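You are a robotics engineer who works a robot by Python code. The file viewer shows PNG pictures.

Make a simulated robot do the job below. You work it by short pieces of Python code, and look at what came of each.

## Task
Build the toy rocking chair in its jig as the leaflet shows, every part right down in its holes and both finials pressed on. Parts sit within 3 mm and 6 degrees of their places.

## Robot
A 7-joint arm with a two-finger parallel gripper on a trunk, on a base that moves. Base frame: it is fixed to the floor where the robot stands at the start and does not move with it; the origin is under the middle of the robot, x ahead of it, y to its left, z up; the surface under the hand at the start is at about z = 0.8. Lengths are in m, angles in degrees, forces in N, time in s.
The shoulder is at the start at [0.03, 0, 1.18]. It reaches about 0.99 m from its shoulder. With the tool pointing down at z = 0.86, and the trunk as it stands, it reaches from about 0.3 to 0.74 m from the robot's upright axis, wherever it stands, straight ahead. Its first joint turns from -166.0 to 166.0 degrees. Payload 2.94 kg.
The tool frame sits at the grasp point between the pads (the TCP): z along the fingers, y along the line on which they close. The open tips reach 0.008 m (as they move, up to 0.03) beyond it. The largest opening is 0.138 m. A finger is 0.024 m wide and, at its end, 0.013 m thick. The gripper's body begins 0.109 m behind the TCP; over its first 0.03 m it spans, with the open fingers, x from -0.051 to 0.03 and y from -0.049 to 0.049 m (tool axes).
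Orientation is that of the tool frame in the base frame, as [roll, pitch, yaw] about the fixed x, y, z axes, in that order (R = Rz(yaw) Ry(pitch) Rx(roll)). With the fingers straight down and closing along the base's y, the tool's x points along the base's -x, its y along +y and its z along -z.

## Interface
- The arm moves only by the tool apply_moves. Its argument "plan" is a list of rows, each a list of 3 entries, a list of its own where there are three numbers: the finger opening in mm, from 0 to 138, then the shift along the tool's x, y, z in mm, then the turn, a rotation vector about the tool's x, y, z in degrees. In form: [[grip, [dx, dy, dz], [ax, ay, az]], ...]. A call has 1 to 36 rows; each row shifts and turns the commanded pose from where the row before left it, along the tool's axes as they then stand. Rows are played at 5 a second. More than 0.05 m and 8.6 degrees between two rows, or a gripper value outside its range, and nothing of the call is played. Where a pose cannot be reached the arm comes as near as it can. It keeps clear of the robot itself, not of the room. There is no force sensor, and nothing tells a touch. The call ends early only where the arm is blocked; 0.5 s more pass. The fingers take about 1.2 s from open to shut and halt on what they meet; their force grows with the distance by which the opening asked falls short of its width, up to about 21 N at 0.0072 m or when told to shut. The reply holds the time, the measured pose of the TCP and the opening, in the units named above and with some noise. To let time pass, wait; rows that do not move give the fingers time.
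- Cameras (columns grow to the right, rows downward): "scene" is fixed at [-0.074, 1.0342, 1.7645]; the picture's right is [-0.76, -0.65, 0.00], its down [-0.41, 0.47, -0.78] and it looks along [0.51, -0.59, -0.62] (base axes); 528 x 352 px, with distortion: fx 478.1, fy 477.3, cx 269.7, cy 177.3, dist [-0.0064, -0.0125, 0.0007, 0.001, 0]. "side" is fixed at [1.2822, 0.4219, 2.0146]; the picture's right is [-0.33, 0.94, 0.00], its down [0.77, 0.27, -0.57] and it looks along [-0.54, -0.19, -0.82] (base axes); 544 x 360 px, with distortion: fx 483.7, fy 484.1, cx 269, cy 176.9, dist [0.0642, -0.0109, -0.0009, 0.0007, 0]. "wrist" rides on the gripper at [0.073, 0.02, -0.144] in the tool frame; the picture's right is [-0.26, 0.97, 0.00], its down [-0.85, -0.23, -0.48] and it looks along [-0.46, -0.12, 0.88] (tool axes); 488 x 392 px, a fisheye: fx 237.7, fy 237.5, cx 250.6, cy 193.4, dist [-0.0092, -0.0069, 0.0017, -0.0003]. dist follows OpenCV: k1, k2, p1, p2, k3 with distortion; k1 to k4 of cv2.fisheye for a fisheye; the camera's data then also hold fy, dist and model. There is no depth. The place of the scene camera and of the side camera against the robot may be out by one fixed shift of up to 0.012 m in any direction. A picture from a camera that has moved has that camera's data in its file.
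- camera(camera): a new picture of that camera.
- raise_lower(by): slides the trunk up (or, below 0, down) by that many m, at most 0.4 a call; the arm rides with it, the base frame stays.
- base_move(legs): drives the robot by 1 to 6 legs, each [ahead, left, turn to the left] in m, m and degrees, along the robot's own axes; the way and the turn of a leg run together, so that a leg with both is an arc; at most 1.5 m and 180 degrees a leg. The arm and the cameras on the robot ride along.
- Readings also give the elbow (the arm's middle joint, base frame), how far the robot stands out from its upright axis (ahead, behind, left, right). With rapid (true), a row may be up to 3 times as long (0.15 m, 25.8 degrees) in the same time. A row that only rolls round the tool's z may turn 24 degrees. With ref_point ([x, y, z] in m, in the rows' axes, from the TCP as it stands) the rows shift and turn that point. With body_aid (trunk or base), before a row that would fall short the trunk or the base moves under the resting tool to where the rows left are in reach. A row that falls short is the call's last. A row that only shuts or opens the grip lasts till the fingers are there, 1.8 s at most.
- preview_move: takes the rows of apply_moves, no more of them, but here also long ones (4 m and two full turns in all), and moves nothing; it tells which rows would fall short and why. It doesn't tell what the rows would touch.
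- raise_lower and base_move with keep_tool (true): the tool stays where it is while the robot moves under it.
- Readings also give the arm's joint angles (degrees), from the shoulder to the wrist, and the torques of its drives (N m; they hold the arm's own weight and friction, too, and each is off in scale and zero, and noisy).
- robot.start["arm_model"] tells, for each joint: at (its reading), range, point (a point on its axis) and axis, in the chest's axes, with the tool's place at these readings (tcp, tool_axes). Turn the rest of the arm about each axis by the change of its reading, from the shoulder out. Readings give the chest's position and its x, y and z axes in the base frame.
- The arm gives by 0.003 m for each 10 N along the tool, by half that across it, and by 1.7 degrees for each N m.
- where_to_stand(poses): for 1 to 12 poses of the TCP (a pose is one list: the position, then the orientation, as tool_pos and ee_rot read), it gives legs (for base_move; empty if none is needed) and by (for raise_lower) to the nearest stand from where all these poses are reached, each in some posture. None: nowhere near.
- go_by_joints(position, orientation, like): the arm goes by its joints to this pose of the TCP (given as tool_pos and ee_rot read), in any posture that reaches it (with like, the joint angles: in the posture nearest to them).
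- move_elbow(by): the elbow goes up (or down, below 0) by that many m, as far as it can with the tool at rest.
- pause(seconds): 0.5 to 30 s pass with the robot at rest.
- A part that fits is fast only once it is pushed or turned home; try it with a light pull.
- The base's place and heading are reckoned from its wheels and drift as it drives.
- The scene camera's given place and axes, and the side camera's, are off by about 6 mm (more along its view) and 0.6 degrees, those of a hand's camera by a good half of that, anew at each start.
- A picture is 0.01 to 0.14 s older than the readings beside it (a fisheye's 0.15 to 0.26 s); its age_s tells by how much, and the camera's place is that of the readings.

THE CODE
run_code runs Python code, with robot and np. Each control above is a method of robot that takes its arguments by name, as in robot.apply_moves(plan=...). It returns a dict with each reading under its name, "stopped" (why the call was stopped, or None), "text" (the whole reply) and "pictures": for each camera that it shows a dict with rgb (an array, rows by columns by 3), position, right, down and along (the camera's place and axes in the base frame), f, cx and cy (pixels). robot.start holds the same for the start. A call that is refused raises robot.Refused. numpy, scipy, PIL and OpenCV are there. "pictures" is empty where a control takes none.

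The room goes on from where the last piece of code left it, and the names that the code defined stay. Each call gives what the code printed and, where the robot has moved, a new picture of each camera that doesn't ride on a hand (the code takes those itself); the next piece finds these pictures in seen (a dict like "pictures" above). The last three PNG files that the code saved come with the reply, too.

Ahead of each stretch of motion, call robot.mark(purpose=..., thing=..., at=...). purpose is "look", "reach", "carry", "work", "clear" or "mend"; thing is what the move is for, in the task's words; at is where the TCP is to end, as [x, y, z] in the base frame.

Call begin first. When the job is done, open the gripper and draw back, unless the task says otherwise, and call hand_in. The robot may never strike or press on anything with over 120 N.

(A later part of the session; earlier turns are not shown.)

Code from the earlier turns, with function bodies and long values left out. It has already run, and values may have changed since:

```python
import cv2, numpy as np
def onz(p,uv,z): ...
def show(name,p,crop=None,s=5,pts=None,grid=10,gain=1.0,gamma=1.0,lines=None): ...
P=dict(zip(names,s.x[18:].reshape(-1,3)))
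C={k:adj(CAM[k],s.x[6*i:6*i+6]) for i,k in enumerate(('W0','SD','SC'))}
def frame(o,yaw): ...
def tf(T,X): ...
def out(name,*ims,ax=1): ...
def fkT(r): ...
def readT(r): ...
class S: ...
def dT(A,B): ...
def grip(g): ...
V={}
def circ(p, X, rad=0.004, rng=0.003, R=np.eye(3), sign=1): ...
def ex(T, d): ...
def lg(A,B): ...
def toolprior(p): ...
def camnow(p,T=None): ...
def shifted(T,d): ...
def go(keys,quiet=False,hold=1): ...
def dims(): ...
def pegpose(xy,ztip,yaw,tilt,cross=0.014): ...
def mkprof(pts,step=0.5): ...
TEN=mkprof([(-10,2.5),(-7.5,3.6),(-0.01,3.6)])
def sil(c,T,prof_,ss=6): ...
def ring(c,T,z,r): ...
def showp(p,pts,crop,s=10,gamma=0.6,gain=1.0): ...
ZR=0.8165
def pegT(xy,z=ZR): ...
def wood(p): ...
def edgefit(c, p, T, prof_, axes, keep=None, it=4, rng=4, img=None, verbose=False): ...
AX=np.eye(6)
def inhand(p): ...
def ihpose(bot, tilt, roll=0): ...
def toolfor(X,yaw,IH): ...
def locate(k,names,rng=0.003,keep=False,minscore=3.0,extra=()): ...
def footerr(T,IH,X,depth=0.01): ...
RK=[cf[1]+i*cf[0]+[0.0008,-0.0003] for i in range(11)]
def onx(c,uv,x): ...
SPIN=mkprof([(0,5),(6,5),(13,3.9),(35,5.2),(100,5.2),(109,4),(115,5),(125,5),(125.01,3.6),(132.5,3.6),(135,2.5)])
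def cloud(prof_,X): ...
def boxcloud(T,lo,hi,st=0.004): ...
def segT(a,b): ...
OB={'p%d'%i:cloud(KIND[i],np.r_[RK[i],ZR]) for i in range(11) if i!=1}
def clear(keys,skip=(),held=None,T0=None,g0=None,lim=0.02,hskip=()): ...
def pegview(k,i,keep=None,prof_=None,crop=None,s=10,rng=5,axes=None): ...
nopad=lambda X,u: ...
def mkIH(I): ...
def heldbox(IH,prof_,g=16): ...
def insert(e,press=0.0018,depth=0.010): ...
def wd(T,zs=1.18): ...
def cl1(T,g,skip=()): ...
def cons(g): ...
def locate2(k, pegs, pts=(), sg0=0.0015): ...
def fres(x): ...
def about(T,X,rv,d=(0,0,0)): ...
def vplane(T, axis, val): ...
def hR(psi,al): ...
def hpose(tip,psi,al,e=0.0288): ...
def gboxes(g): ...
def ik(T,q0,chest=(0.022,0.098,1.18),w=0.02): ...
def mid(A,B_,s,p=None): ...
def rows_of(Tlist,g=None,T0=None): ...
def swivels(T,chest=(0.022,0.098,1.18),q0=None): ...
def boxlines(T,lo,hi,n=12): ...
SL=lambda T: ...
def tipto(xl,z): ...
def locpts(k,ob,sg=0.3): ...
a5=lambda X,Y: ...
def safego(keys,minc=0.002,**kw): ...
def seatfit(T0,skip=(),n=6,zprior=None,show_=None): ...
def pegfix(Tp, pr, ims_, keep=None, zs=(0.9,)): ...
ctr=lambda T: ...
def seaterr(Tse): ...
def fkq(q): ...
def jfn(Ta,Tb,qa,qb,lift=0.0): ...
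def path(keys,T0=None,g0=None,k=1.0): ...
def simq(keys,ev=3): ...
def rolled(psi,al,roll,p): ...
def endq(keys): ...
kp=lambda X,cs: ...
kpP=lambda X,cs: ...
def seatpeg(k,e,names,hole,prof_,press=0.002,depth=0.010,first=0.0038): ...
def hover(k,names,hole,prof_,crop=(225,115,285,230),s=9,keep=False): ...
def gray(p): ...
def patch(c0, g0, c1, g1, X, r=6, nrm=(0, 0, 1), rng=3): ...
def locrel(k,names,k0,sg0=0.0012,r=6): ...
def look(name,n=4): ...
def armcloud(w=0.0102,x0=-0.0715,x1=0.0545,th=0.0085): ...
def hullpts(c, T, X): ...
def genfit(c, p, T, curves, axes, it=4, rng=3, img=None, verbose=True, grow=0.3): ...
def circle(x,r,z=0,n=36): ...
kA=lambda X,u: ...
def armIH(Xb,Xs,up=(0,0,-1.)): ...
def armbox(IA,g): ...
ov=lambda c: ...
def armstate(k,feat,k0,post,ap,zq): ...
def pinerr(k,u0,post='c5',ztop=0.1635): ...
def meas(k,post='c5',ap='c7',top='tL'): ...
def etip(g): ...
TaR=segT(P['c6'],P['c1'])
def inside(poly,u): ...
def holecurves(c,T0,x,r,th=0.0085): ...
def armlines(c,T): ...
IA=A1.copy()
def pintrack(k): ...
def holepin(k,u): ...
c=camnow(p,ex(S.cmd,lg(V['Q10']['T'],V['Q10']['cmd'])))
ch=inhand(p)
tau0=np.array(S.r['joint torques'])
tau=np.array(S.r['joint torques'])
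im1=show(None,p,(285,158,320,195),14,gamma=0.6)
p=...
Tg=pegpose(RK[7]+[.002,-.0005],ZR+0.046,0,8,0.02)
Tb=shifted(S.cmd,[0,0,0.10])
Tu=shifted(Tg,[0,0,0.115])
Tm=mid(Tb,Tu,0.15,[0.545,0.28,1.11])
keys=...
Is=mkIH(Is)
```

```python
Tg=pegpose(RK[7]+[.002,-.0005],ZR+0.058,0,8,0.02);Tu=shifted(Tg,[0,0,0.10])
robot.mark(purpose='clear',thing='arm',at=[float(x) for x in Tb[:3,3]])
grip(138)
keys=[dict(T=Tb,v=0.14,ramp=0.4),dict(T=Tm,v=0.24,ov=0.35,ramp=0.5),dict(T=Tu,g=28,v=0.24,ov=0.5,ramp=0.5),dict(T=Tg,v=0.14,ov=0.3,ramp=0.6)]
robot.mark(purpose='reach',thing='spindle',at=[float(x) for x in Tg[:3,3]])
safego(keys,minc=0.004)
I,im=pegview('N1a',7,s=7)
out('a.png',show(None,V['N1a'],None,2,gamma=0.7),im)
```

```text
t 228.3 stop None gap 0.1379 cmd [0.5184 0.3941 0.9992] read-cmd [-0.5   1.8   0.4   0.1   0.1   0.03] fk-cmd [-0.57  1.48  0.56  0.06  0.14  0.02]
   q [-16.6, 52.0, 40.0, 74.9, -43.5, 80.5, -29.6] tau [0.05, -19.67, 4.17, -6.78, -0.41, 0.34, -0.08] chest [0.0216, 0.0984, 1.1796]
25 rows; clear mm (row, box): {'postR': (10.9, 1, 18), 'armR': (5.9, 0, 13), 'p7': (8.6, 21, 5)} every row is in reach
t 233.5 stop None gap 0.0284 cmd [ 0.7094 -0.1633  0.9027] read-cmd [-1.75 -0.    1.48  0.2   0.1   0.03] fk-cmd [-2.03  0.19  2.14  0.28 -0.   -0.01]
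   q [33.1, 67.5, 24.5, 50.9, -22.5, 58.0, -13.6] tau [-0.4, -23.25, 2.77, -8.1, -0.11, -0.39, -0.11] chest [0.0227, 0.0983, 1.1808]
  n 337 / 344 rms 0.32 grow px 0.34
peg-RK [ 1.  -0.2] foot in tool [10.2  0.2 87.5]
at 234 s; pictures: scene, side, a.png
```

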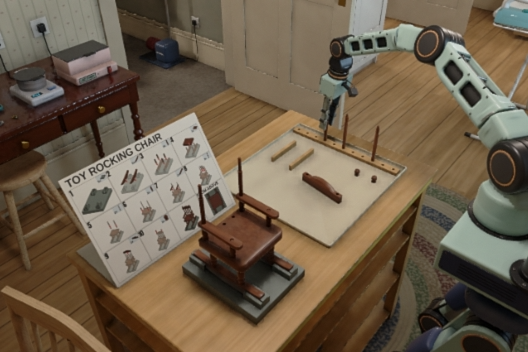

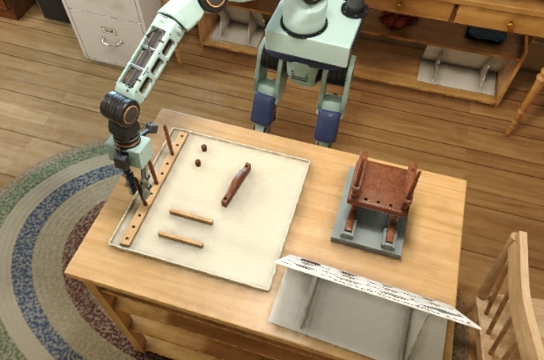

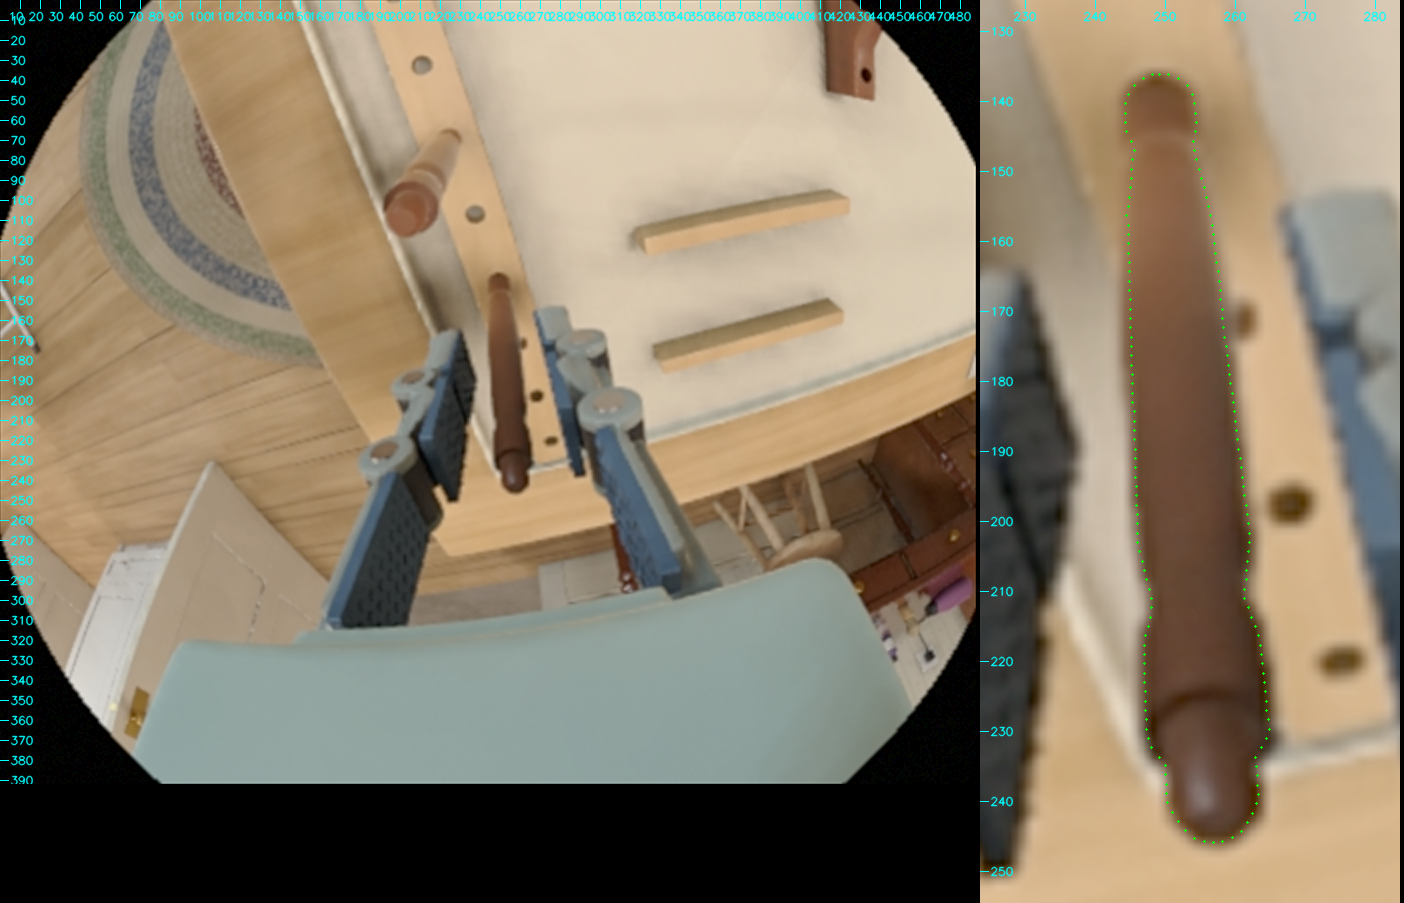

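```python
go([dict(T=shifted(S.cmd,[0.0005,0.0004,-0.004]),g=17,D=0.1,ramp=0.3)],hold=0,quiet=True)
grip(0)
p=look('N1b');ch=inhand(p);c=C['N1b']=camnow(p)
Tp_,pt=edgefit(c,p,pegT(RK[7]),SPIN,AX[:2],keep=lambda X,cs:(X[:,2]<0.04),rng=3,verbose=True)
I2=np.linalg.inv(toolprior(p))@Tp_;print(np.round(I2,4))
IH=mkIH(I2)
out('a.png',showp(p,[sil(ch,IH,SPIN)[::8]],(225,125,285,260),8,gamma=0.5))
```

```text
t 234.8 stop None gap 0.0125 cmd [ 0.7099 -0.1629  0.8987] read-cmd [-2.05  0.5   1.18  0.2   0.1   0.03] fk-cmd [-1.35  0.63  2.44  0.19 -0.06  0.1 ]
   q [32.9, 67.9, 24.4, 50.7, -22.6, 57.7, -13.6] tau [-0.32, -23.27, 2.89, -8.39, -0.08, -0.27, -0.12] chest [0.0227, 0.0983, 1.1808]
  n 76 / 76 rms 0.2 grow px 0.24
[[-0.9903 -0.0001 -0.1389  0.0102]
 [-0.0007  1.      0.0039 -0.0006]
 [ 0.1389  0.004  -0.9903  0.0835]
 [ 0.      0.      0.      1.    ]]
at 235 s; pictures: scene, side, a.png
```

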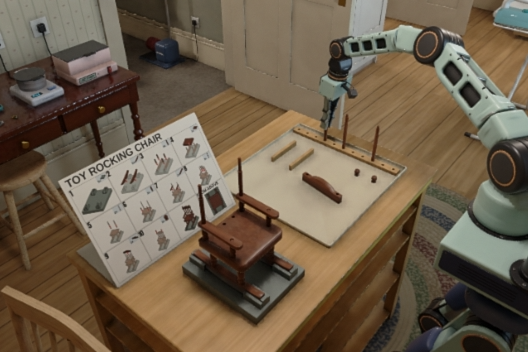

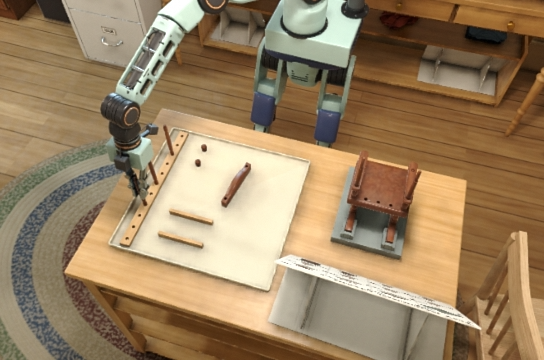

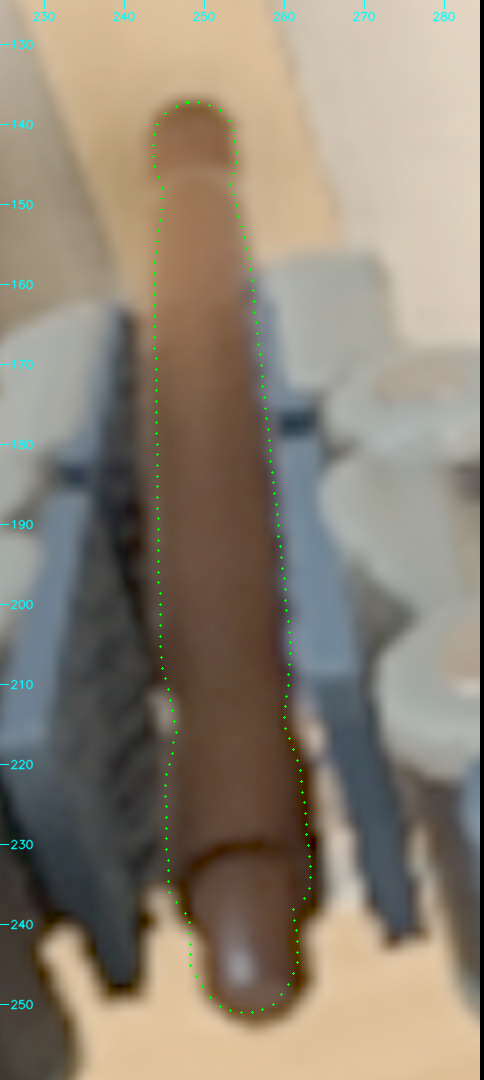

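```python
def carryspin(hole,pn,bias=(0,0)):
    OB.pop(pn,None)
    Th=toolfor(P[hole]+[bias[0],bias[1],0.019],82,IH)
    T1=shifted(S.cmd,[0,0,0.03]);Tv=shifted(Th,[0.06,-0.03,0.015]);Tv[1,3]=max(Tv[1,3],0.42)
    keys=[dict(T=T1,v=0.06,ramp=0.3),dict(T=shifted(T1,[0,0,Tv[2,3]-T1[2,3]]),v=0.2,ov=0.3),dict(T=Tv,v=0.24,ov=0.9,ramp=0.6),dict(T=shifted(Th,[0,0,0.012]),v=0.13,ov=0.5,ramp=0.5),dict(T=Th,v=0.05,ov=0.35,ramp=0.4)]
    robot.mark(purpose='carry',thing='spindle',at=[float(x) for x in toolfor(P[hole],82,IH)[:3,3]])
    return keys
keys=carryspin('c4','p7',(0.0003,-0.0008))
safego(keys,held=heldbox(IH,SPIN,12),minc=0.003,skip=('table','rack'),lim=0.04)
p=look('N2');ch=inhand(p);c=camnow(p)
out('a.png',showp(p,ov(c)+[sil(ch,IH,np.r_[TEN,SPIN])[::12]],(130,20,400,270),4,gamma=0.7))
```

```text
27 rows; clear mm (row, box): {'postR': (26.1, 19, 8), 'seat': (6.6, 26, 21), 'postL': (13.0, 26, 5), 'armL': (14.3, 25, 23), 'legFL': (28.6, 26, 21)} every row is in reach
t 240.5 stop None gap 0.0125 cmd [0.5667 0.4902 1.0491] read-cmd [-1.12  1.18  1.26  0.1  -0.11 -0.31] fk-cmd [ 0.12  1.08  1.02  0.12 -0.07 -0.3 ]
   q [-12.2, 52.5, 45.6, 65.0, -31.8, 68.6, -28.9] tau [-0.71, -20.03, 4.53, -7.56, -0.07, -0.31, -0.1] chest [0.0232, 0.0982, 1.1784]
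at 241 s; pictures: scene, side, a.png
```

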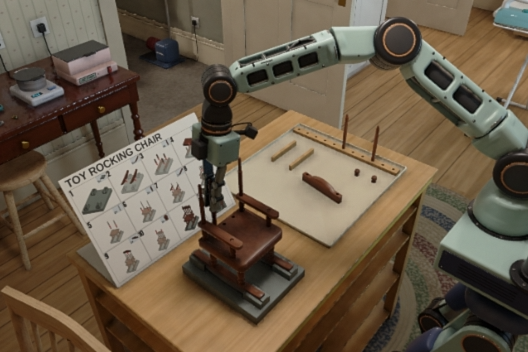

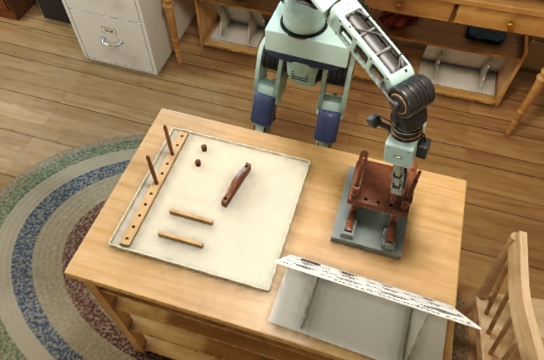

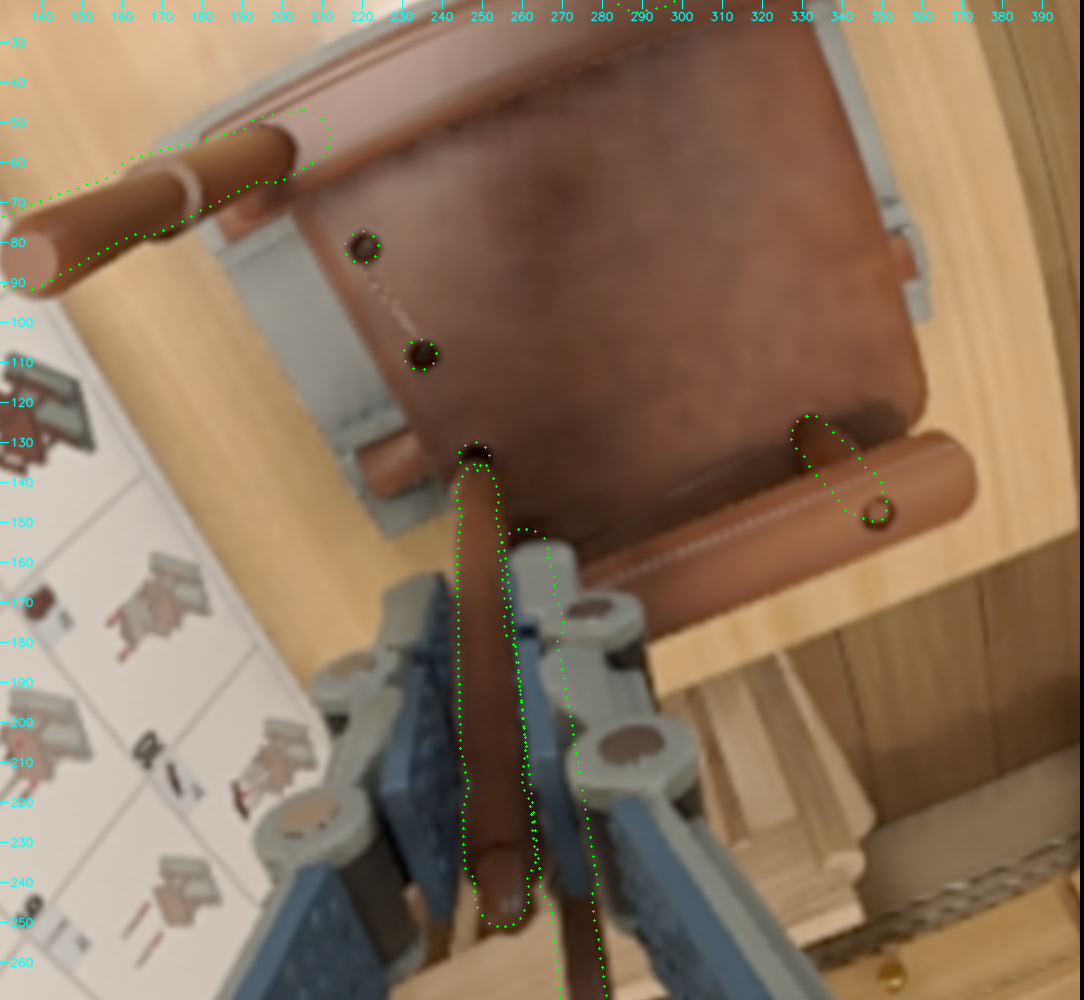

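```python
def spinfit(k,hole,names):
    p=V[k];c=camnow(p);ch=inhand(p)
    I3,pt=edgefit(ch,p,IH,SPIN,[np.r_[IH[:3,1],0,0,0],np.r_[0,0,0,IH[:3,0]]],keep=lambda X,cs:((X[:,2]<0.045)&(cs[:,1]>140)&(cs[:,0]<250))|((X[:,2]>0.118)),rng=2,verbose=True)
    print('in-hand change',np.round(dT(I3,IH),2))
    ob=[(n,circ(c,P[n],0.0041,0.003)[1]) for n in names]
    u,s_=circ(c,P['aL'],0.003,0.002,sign=-1)[1:];ob.append(('aL',u));print(ob,s_)
    T=locpts(k,ob);e=footerr(T,IH,P[hole]);footerr(T,I3,P[hole])
    out('a.png',showp(p,[sil(ch,IH,np.r_[TEN,SPIN])[::8],ring(C[k],frame(P[hole],0),0,0.0041)[::2]],(232,120,268,165),18,gamma=0.5),showp(p,[sil(ch,IH,SPIN)[::8]],(235,215,275,260),14,gamma=0.45),showp(p,[[u]],(u[0]-12,u[1]-12,u[0]+12,u[1]+12),14))
    return e
e=spinfit('N2','c4',['c2','c3'])
```

```text
n 93 / 119 rms 0.29 grow px 0.79
in-hand change [ 0.    0.44  0.    0.21  0.   -0.03]
[('c2', array([220.6573,  81.608 ])), ('c3', array([235.375, 108.394])), ('aL', array([349.1966, 147.8834]))] 4.2120647
N2 T-cmd [ 0.08  0.52  1.24  0.14 -0.11 -0.27] T-prior [ 0.48 -0.51 -0.59  0.01 -0.05  0.06] res [[0.1, -0.0], [-0.1, 0.1], [0.0, -0.1]]
  tip-hole mm [ 0.57 -0.06 10.24] lean [-0.11 -0.14]
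  tip-hole mm [ 0.17  0.   10.24] lean [-0.32 -0.11]
at 241 s; pictures: a.png
```

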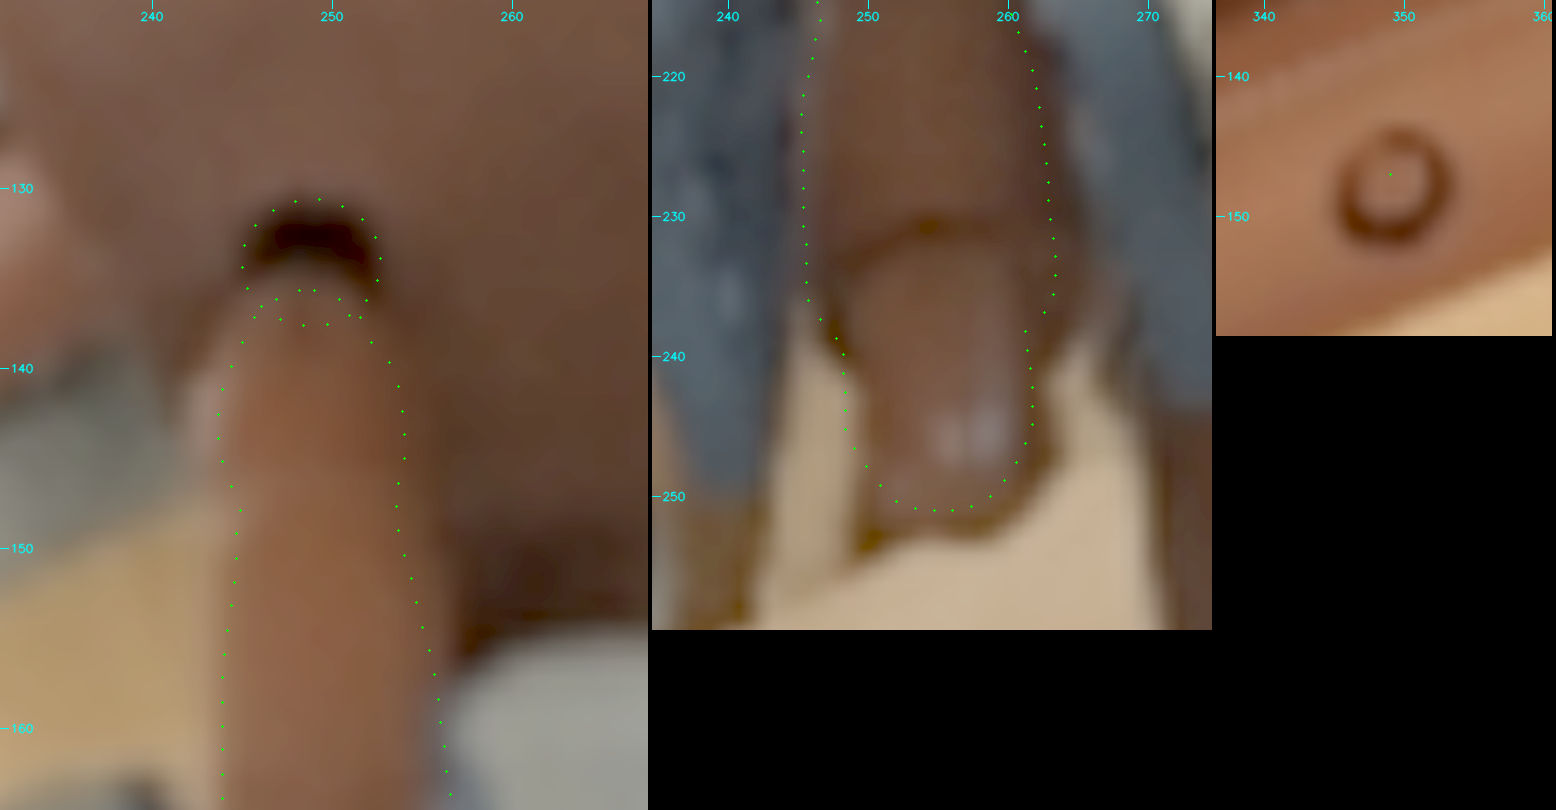

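```python
IH[0,3]+=0.0003;IH[1,3]+=0.0002
e=footerr(V['N2']['T'],IH,P['c4'])
S.k0='N2';S.crop=(232,120,268,165);c=C['N2']
FS=['c2','c3','aL',onz(c,[201,57],0.9955),onz(c,[370,135],0.992),onz(c,[176,68],P['c1'][2]+0.125),onz(c,[358,122],0.943)]
go([dict(T=shifted(S.cmd,[-e[0],-e[1],-e[2]+0.003]),v=0.025,ramp=0.3)],hold=0)
e,im=hover('N3',FS,'c4',SPIN);out('a.png',im)
```

```text
tip-hole mm [ 0.33 -0.32 10.2 ] lean [-0.11 -0.14]
t 241.3 stop None gap 0.0125 cmd [0.5664 0.4905 1.0419] read-cmd [-0.7   1.45  2.06  0.   -0.1  -0.31] fk-cmd [ 0.21  1.36  1.69  0.07 -0.14 -0.3 ]
   q [-12.3, 52.8, 45.3, 65.5, -32.0, 67.8, -28.7] tau [0.29, -19.62, 4.76, -7.8, -0.06, -0.31, -0.12] chest [0.0232, 0.0983, 1.1784]
N3 T-cmd [ 0.16  0.8   2.68  0.19 -0.18 -0.26] T-prior [ 0.24 -0.7   0.35  0.14 -0.03  0.05] sd [0.07 0.05 0.17] 
   score [np.float64(0.99), np.float64(0.99), np.float64(0.97), np.float64(0.99), np.float64(0.99), np.float64(0.99), np.float64(0.96)] res [[-0.0, 0.0], [0.1, 0.1], [-0.1, 0.1], [-0.0, -0.0], [0.0, -0.0], [0.0, -0.0], [0.0, -0.0]]
  tip-hole mm [0.19 0.36 4.45] lean [-0.18 -0.19]
at 241 s; pictures: scene, side, a.png
```

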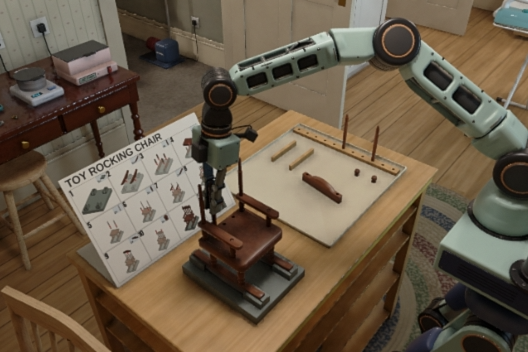

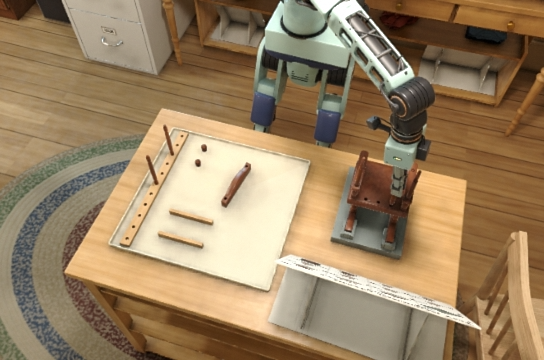

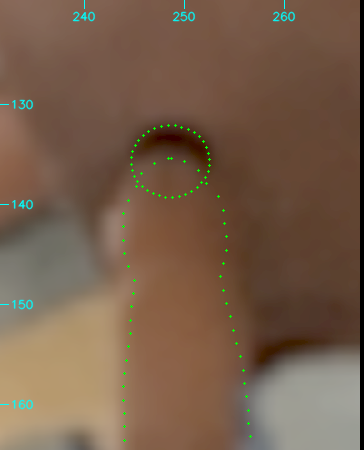

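```python
e[:2]*=0.5
e,ims=seatpeg('N4',e,FS,'c4',SPIN);out('a.png',*ims)
```

```text
t 242.4 stop None gap 0.0125 cmd [0.5663 0.4904 1.0337] read-cmd [-1.3   1.54  0.71  0.01 -0.   -0.3 ] fk-cmd [ 0.66  1.63  0.6   0.01 -0.06 -0.32]
   q [-12.4, 53.4, 44.9, 65.9, -32.2, 66.9, -28.6] tau [0.28, -21.0, 4.62, -7.4, -0.08, -0.37, -0.11] chest [0.0232, 0.0983, 1.1784]
N4a T-cmd [ 0.57  1.41  0.86  0.15 -0.09 -0.18] T-prior [ 0.97 -0.54 -0.32  0.05 -0.08  0.16] sd [0.07 0.04 0.17] 
   score [np.float64(0.99), np.float64(0.98), np.float64(0.96), np.float64(0.99), np.float64(0.98), np.float64(0.99), np.float64(0.96)] res [[0.0, -0.0], [0.1, 0.1], [0.0, 0.1], [-0.2, -0.0], [-0.1, -0.2], [0.0, -0.0], [0.0, -0.0]]
  tip-hole mm [ 0.36  0.73 -5.63] lean [-0.09 -0.15]
t 243.2 stop None gap 0.0125 cmd [0.5661 0.4899 1.0273] read-cmd [ 0.22  1.37  2.18  0.11 -0.02 -0.3 ] fk-cmd [ 0.72  2.26  1.42  0.08 -0.04 -0.33]
   q [-12.4, 53.7, 44.7, 66.3, -32.3, 66.2, -28.5] tau [-0.12, -19.81, 4.71, -7.34, -0.06, -0.37, -0.12] chest [0.0232, 0.0982, 1.1784]
N4b T-cmd [ 0.79  1.88  2.18  0.28 -0.09 -0.2 ] T-prior [ 0.34  0.02 -0.2   0.14 -0.07  0.13] sd [0.07 0.04 0.17] 
   score [np.float64(0.97), np.float64(0.97), np.float64(0.96), np.float64(0.99), np.float64(0.98), np.float64(0.99), np.float64(0.96)] res [[0.0, 0.0], [0.1, 0.0], [0.1, 0.1], [-0.1, 0.1], [-0.1, -0.2], [-0.0, -0.0], [-0.0, 0.1]]
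  tip-hole mm [  0.37   0.98 -10.67] lean [-0.1  -0.28]
at 243 s; pictures: scene, side, a.png
```

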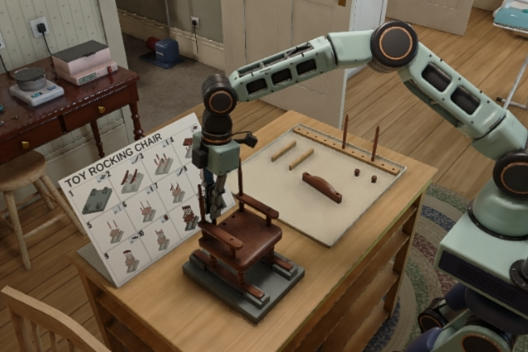

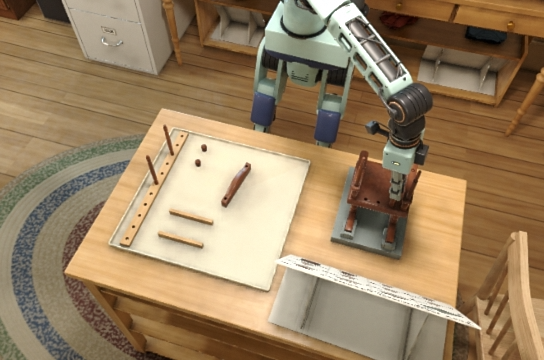

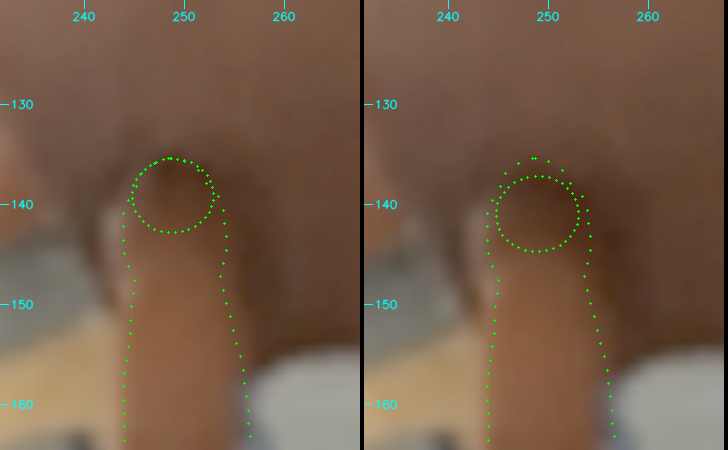

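```python
go([dict(T=shifted(S.cmd,[0,-0.0003,-0.0016]),D=0.1,ramp=0.3)],hold=0)
OB['sp4']=cloud(SPIN,P['c4'])
def tospin(i):
    Tg=pegpose(RK[i]+[.0025,-.0003],ZR+0.054,0,8 if i>3 else 6,0.02);Tu=shifted(Tg,[0,0,0.10])
    Tb=shifted(S.cmd,[0,0,0.135])
    keys=[dict(T=Tb,v=0.15,ramp=0.4),dict(T=Tu,g=28,v=0.24,ov=0.3,ramp=0.6),dict(T=Tg,v=0.14,ov=0.3,ramp=0.6)]
    return keys,Tb,Tg
keys,Tb,Tg=tospin(5);b=clear(keys,T0=S.cmd,g0=28,lim=0.04)
```

```text
t 243.7 stop None gap 0.0125 cmd [0.5661 0.4896 1.0257] read-cmd [ 0.42  1.67  3.58  0.1  -0.11 -0.31] fk-cmd [ 0.8   2.87  2.86  0.14 -0.19 -0.26]
   q [-12.4, 53.7, 44.7, 66.4, -32.4, 66.0, -28.5] tau [-0.73, -17.6, 3.88, -6.38, -0.08, -0.15, -0.08] chest [0.023, 0.0981, 1.1785]
28 rows; clear mm (row, box): {'postL': (15.7, 2, 5), 'armL': (9.8, 0, 5), 'sp4': (8.4, 0, 13), 'postR': (0.0, 9, 5), 'p5': (8.8, 24, 5)}
at 244 s; pictures: scene, side
```

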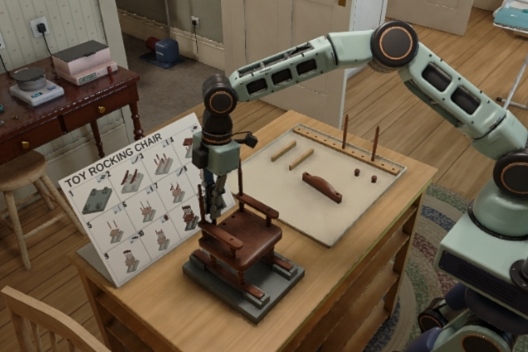

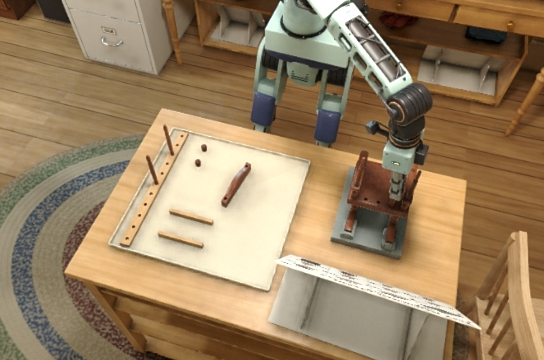

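```python
def tospin(i):
    Tg=pegpose(RK[i]+[.0025,-.0003],ZR+0.054,0,8 if i>3 else 6,0.02);Tu=shifted(Tg,[0,0,0.10])
    Tb=shifted(S.cmd,[0,0,0.135]);Tx=Tu.copy();Tx[2,3]=Tb[2,3]
    D=np.linalg.norm(Tx[:3,3]-Tb[:3,3])/0.24+0.6
    keys=[dict(T=Tb,v=0.15,ramp=0.4),dict(T=Tx,v=0.24,ov=0.3,ramp=0.6),dict(T=Tu,D=D-1.7,ramp=0.6,ov=D-1.1),dict(T=Tg,v=0.14,ov=0.35,ramp=0.6)]
    return keys,Tb,Tg
def fetchspin(i,k):
    keys,Tb,Tg=tospin(i)
    b=clear(keys,T0=S.cmd,g0=28,lim=0.04);assert min(v[0] for v in b.values())>0.004
    robot.mark(purpose='clear',thing='spindle',at=[float(x) for x in Tb[:3,3]])
    grip(28)
    robot.mark(purpose='reach',thing='spindle',at=[float(x) for x in Tg[:3,3]])
    safego(keys,minc=0.004)
    I,im=pegview(k,i,s=7)
    out('a.png',show(None,V[k],None,2,gamma=0.7),im);return I
I=fetchspin(5,'N5a')
```

```text
28 rows; clear mm (row, box): {'postL': (15.7, 3, 5), 'armL': (9.9, 0, 5), 'sp4': (8.4, 0, 13), 'postR': (22.4, 8, 5), 'p5': (8.8, 24, 5)} 
t 244.3 stop None gap 0.028 cmd [0.5661 0.4896 1.0257] read-cmd [ 0.02  2.37  0.28  0.1  -0.11 -0.31] fk-cmd [ 1.28  2.16  0.37  0.16 -0.16 -0.32]
   q [-12.3, 53.8, 44.6, 66.6, -32.4, 65.7, -28.5] tau [-0.5, -20.25, 4.71, -7.63, -0.02, -0.28, -0.11] chest [0.0231, 0.0982, 1.1784]
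28 rows; clear mm (row, box): {'postL': (15.7, 3, 5), 'armL': (9.9, 0, 5), 'sp4': (8.4, 0, 13), 'p5': (8.8, 24, 5)} every row is in reach
t 250.5 stop None gap 0.028 cmd [ 0.634  -0.1659  0.8987] read-cmd [-1.7   0.7  -0.42  0.1  -0.1  -0.29] fk-cmd [ 0.03  2.01 -0.66  0.2  -0.02 -0.11]
   q [38.6, 55.9, 21.6, 75.5, -19.9, 45.0, -13.7] tau [-0.08, -21.38, 2.9, -7.85, -0.05, -0.21, -0.13] chest [0.0232, 0.0982, 1.1785]
  n 358 / 364 rms 0.29 grow px 0.55
peg-RK [1.7 0. ] foot in tool [10.5 -1.1 81.5]
at 250 s; pictures: scene, side, a.png
```

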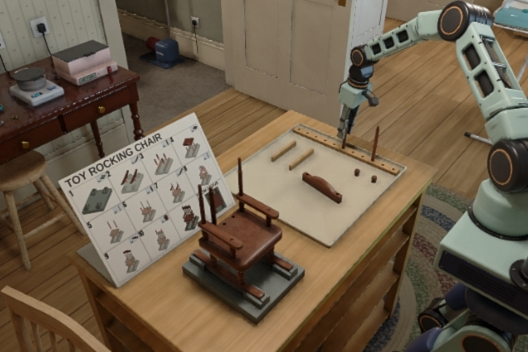

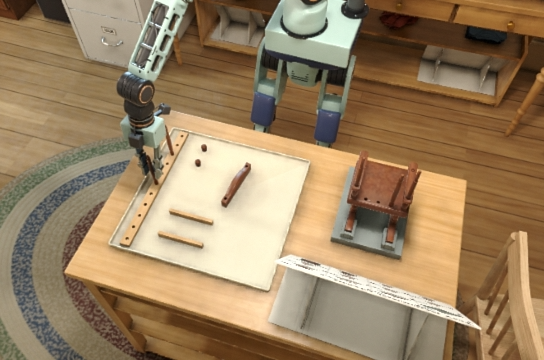

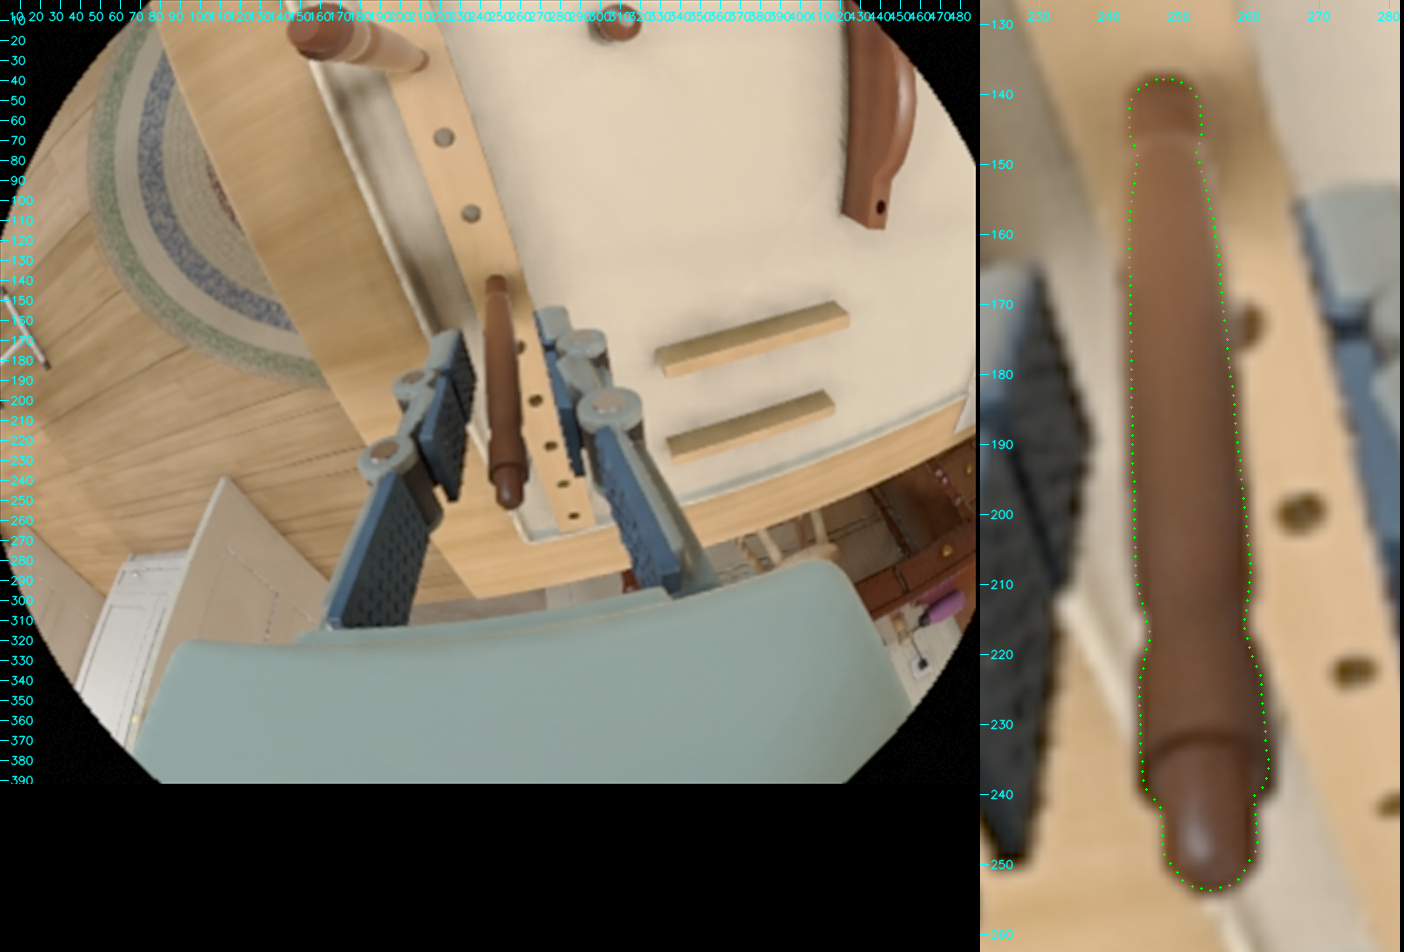

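```python
def takespin(k,i,hole,k2):
    global IH
    grip(0);assert 0.011<S.r['finger_gap']<0.014
    p=look(k);ch=inhand(p);c=C[k]=camnow(p)
    Tp_,pt=edgefit(c,p,pegT(RK[i]),SPIN,AX[:2],keep=lambda X,cs:(X[:,2]<0.04),rng=3,verbose=True)
    I2=np.linalg.inv(toolprior(p))@Tp_;print(np.round(I2[:3,3]*1000,1),np.round(I[:3,3]*1000,1))
    IH=mkIH(I2);IH[[0,2],3]=(I2[[0,2],3]+I[[0,2],3])/2;IH[1,3]=-0.0001
    im0=showp(p,[sil(ch,IH,SPIN)[::8]],(225,125,285,260),7,gamma=0.5)
    keys=carryspin(hole,'p%d'%i,(0,-0.001))
    safego(keys,held=heldbox(IH,SPIN,12),minc=0.003,skip=('table','rack'),lim=0.04)
    p=look(k2);ch=inhand(p);c=camnow(p)
    out('a.png',im0,showp(p,ov(c)+[sil(ch,IH,np.r_[TEN,SPIN])[::12]],(130,20,400,270),4,gamma=0.7))
takespin('N5b',5,'c3','N6')
```

```text
t 251.2 stop None gap 0.0126 cmd [ 0.634  -0.1659  0.8987] read-cmd [-1.7   0.7  -0.42  0.1  -0.1  -0.29] fk-cmd [-0.43  0.99 -0.66  0.2  -0.02 -0.21]
   q [38.7, 55.9, 21.6, 75.5, -19.9, 45.0, -13.7] tau [-0.34, -20.65, 3.12, -7.99, -0.09, -0.3, -0.11] chest [0.0232, 0.0982, 1.1785]
  n 78 / 78 rms 0.21 grow px 0.16
[11.3 -0.4 81.4] [10.5 -1.1 81.5]
26 rows; clear mm (row, box): {'postR': (18.1, 20, 8), 'armR': (32.1, 21, 21), 'seat': (6.6, 25, 21), 'sp4': (12.2, 25, 5)} every row is in reach
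t 256.7 stop None gap 0.0126 cmd [0.568  0.4589 1.0471] read-cmd [ 0.71  1.93  0.47  0.05  0.09 -0.19] fk-cmd [-0.81  2.06  0.64  0.16  0.07 -0.14]
   q [-8.2, 50.0, 45.0, 70.3, -30.0, 65.9, -31.2] tau [-0.57, -19.96, 4.64, -7.44, -0.06, -0.34, -0.08] chest [0.0218, 0.0982, 1.1799]
at 257 s; pictures: scene, side, a.png
```

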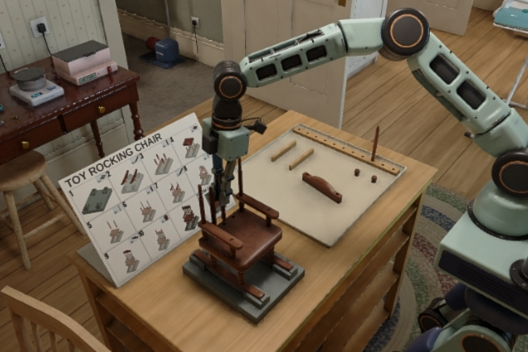

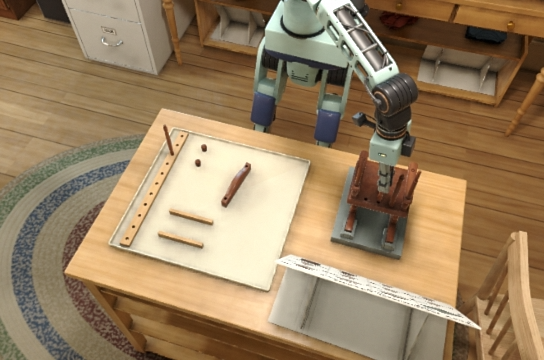

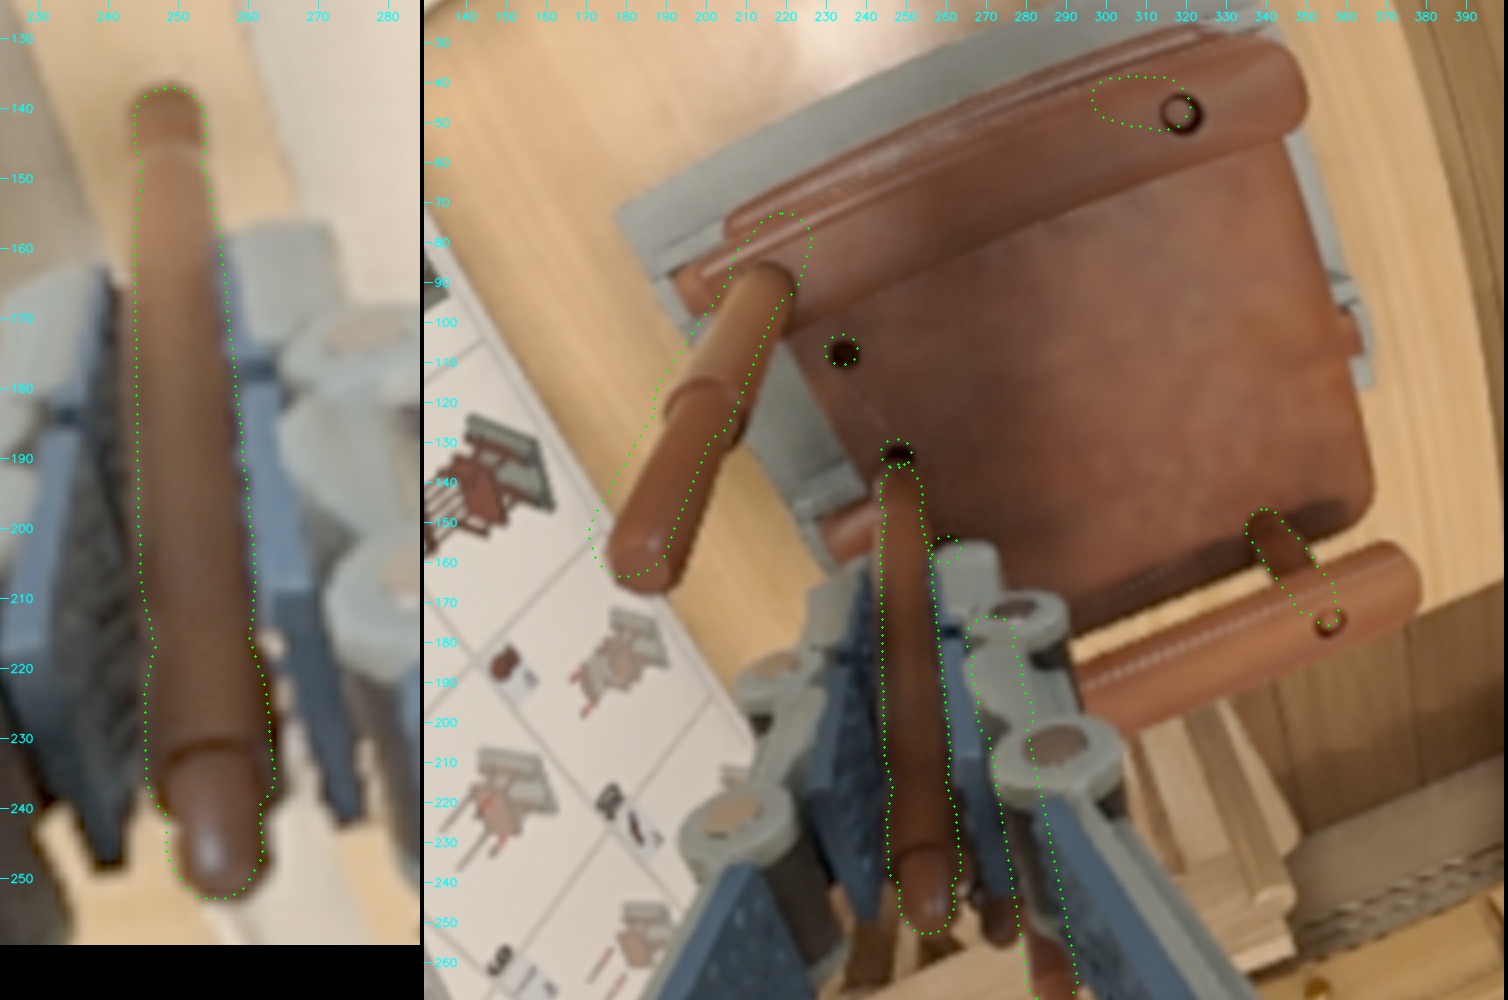

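```python
P['aL']=onz(C['N2'],[349.2,147.88],P['aL'][2])
e=spinfit('N6','c3',['c2'])
```

```text
n 97 / 120 rms 0.33 grow px 0.48
in-hand change [ 0.    0.35  0.    0.08 -0.   -0.01]
[('c2', array([234.5923, 108.235 ])), ('aL', array([356.118 , 175.0517]))] 3.9726634
N6 T-cmd [ 0.24  1.11 -0.34  0.18  0.08 -0.1 ] T-prior [ 0.1  -1.2  -1.11 -0.02 -0.03  0.05] res [[-0.0, 0.1], [0.0, -0.1]]
  tip-hole mm [0.12 0.4  8.66] lean [ 0.07 -0.18]
  tip-hole mm [-0.21  0.45  8.66] lean [-0.01 -0.17]
at 257 s; pictures: a.png
```

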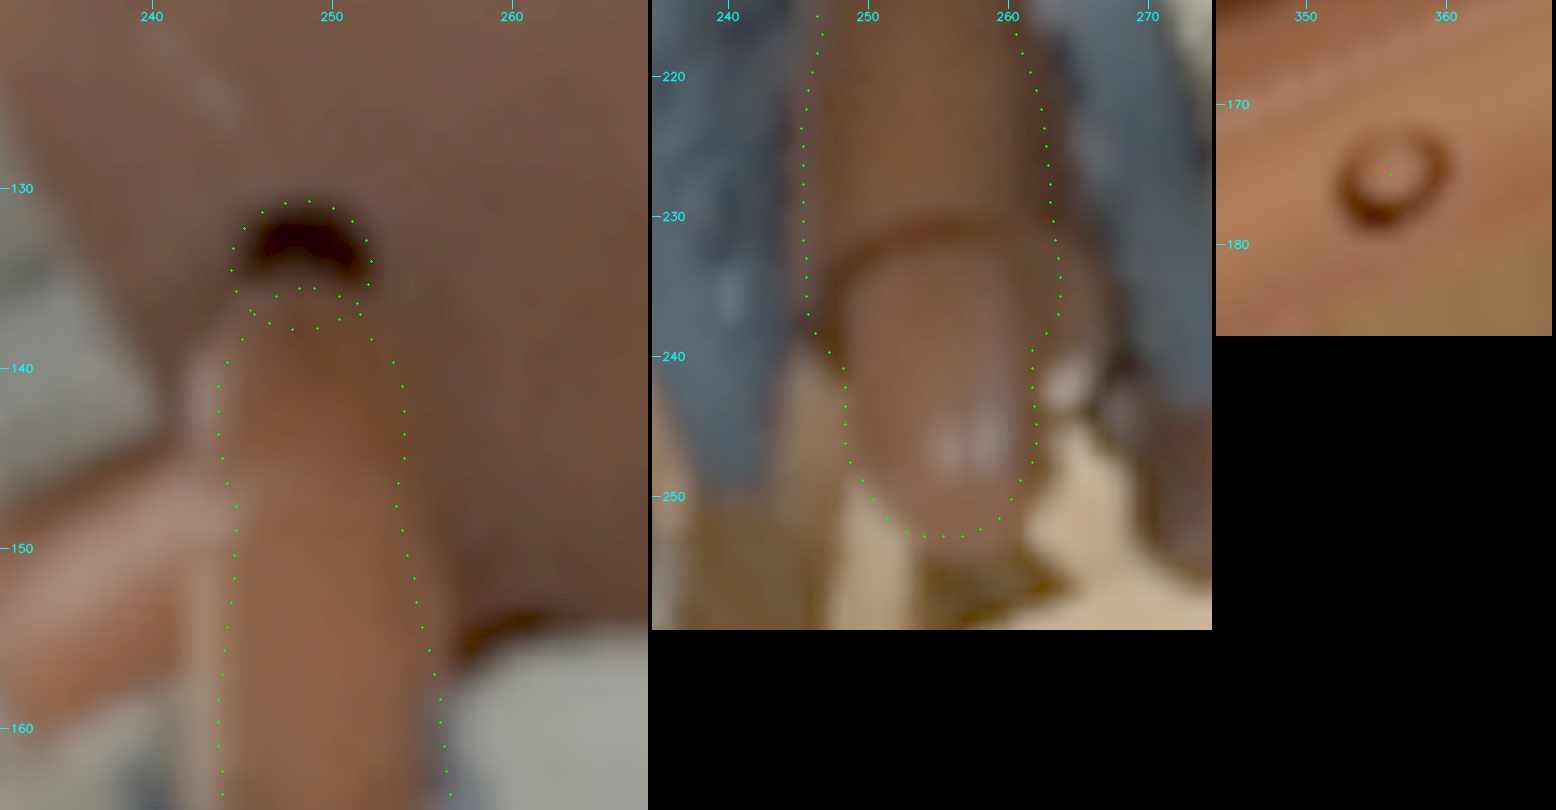

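```python
S.k0='N6';c=C['N6']
P['aR']=onz(c,circ(c,onz(c,[318.6,47.6],P['aR'][2]),0.003,0.001,sign=-1)[1],P['aR'][2]);print(P['aR']-P['c6'])
FS=['c2','aL','aR',onz(c,[215,87],0.9955),onz(c,[376,162],0.992),onz(c,[200,116],P['c1'][2]+0.125),onz(c,[365,143],0.943)]
go([dict(T=shifted(S.cmd,[-e[0]*0.5,-0.0002,-e[2]+0.0022]),v=0.025,ramp=0.3)],hold=0)
e,im=hover('N7',FS,'c3',SPIN);ims=[im]
if np.hypot(e[0],e[1]-0.0003)<0.0008:
    e[1]-=0.0003;e[:2]*=0.6
    e,ims2=seatpeg('N8',e,FS,'c3',SPIN,press=0.003);ims+=ims2
out('a.png',*ims)
```

```text
[0.0002 0.0005 0.0495]
t 257.7 stop None gap 0.0126 cmd [0.5679 0.4587 1.0407] read-cmd [-1.42  1.83  0.23  0.05  0.09 -0.19] fk-cmd [-0.92  1.14  0.79  0.17  0.05 -0.19]
   q [-8.1, 50.2, 44.7, 71.0, -30.1, 65.0, -31.1] tau [0.17, -20.15, 4.54, -7.61, -0.08, -0.36, -0.08] chest [0.0218, 0.0981, 1.1799]
N7 T-cmd [ 0.88  2.03 -0.48  0.14  0.01 -0.12] T-prior [ 1.38  0.39 -1.57  0.02 -0.05  0.12] sd [0.06 0.06 0.18] 
   score [np.float64(0.99), np.float64(0.95), np.float64(0.98), np.float64(0.98), np.float64(0.98), np.float64(0.96), np.float64(0.99)] res [[0.0, -0.0], [0.1, 0.0], [-0.2, -0.1], [-0.0, -0.1], [-0.1, -0.0], [0.1, 0.0], [0.1, 0.1]]
  tip-hole mm [0.81 1.06 2.06] lean [ 0.01 -0.14]
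at 258 s; pictures: scene, side, a.png
```

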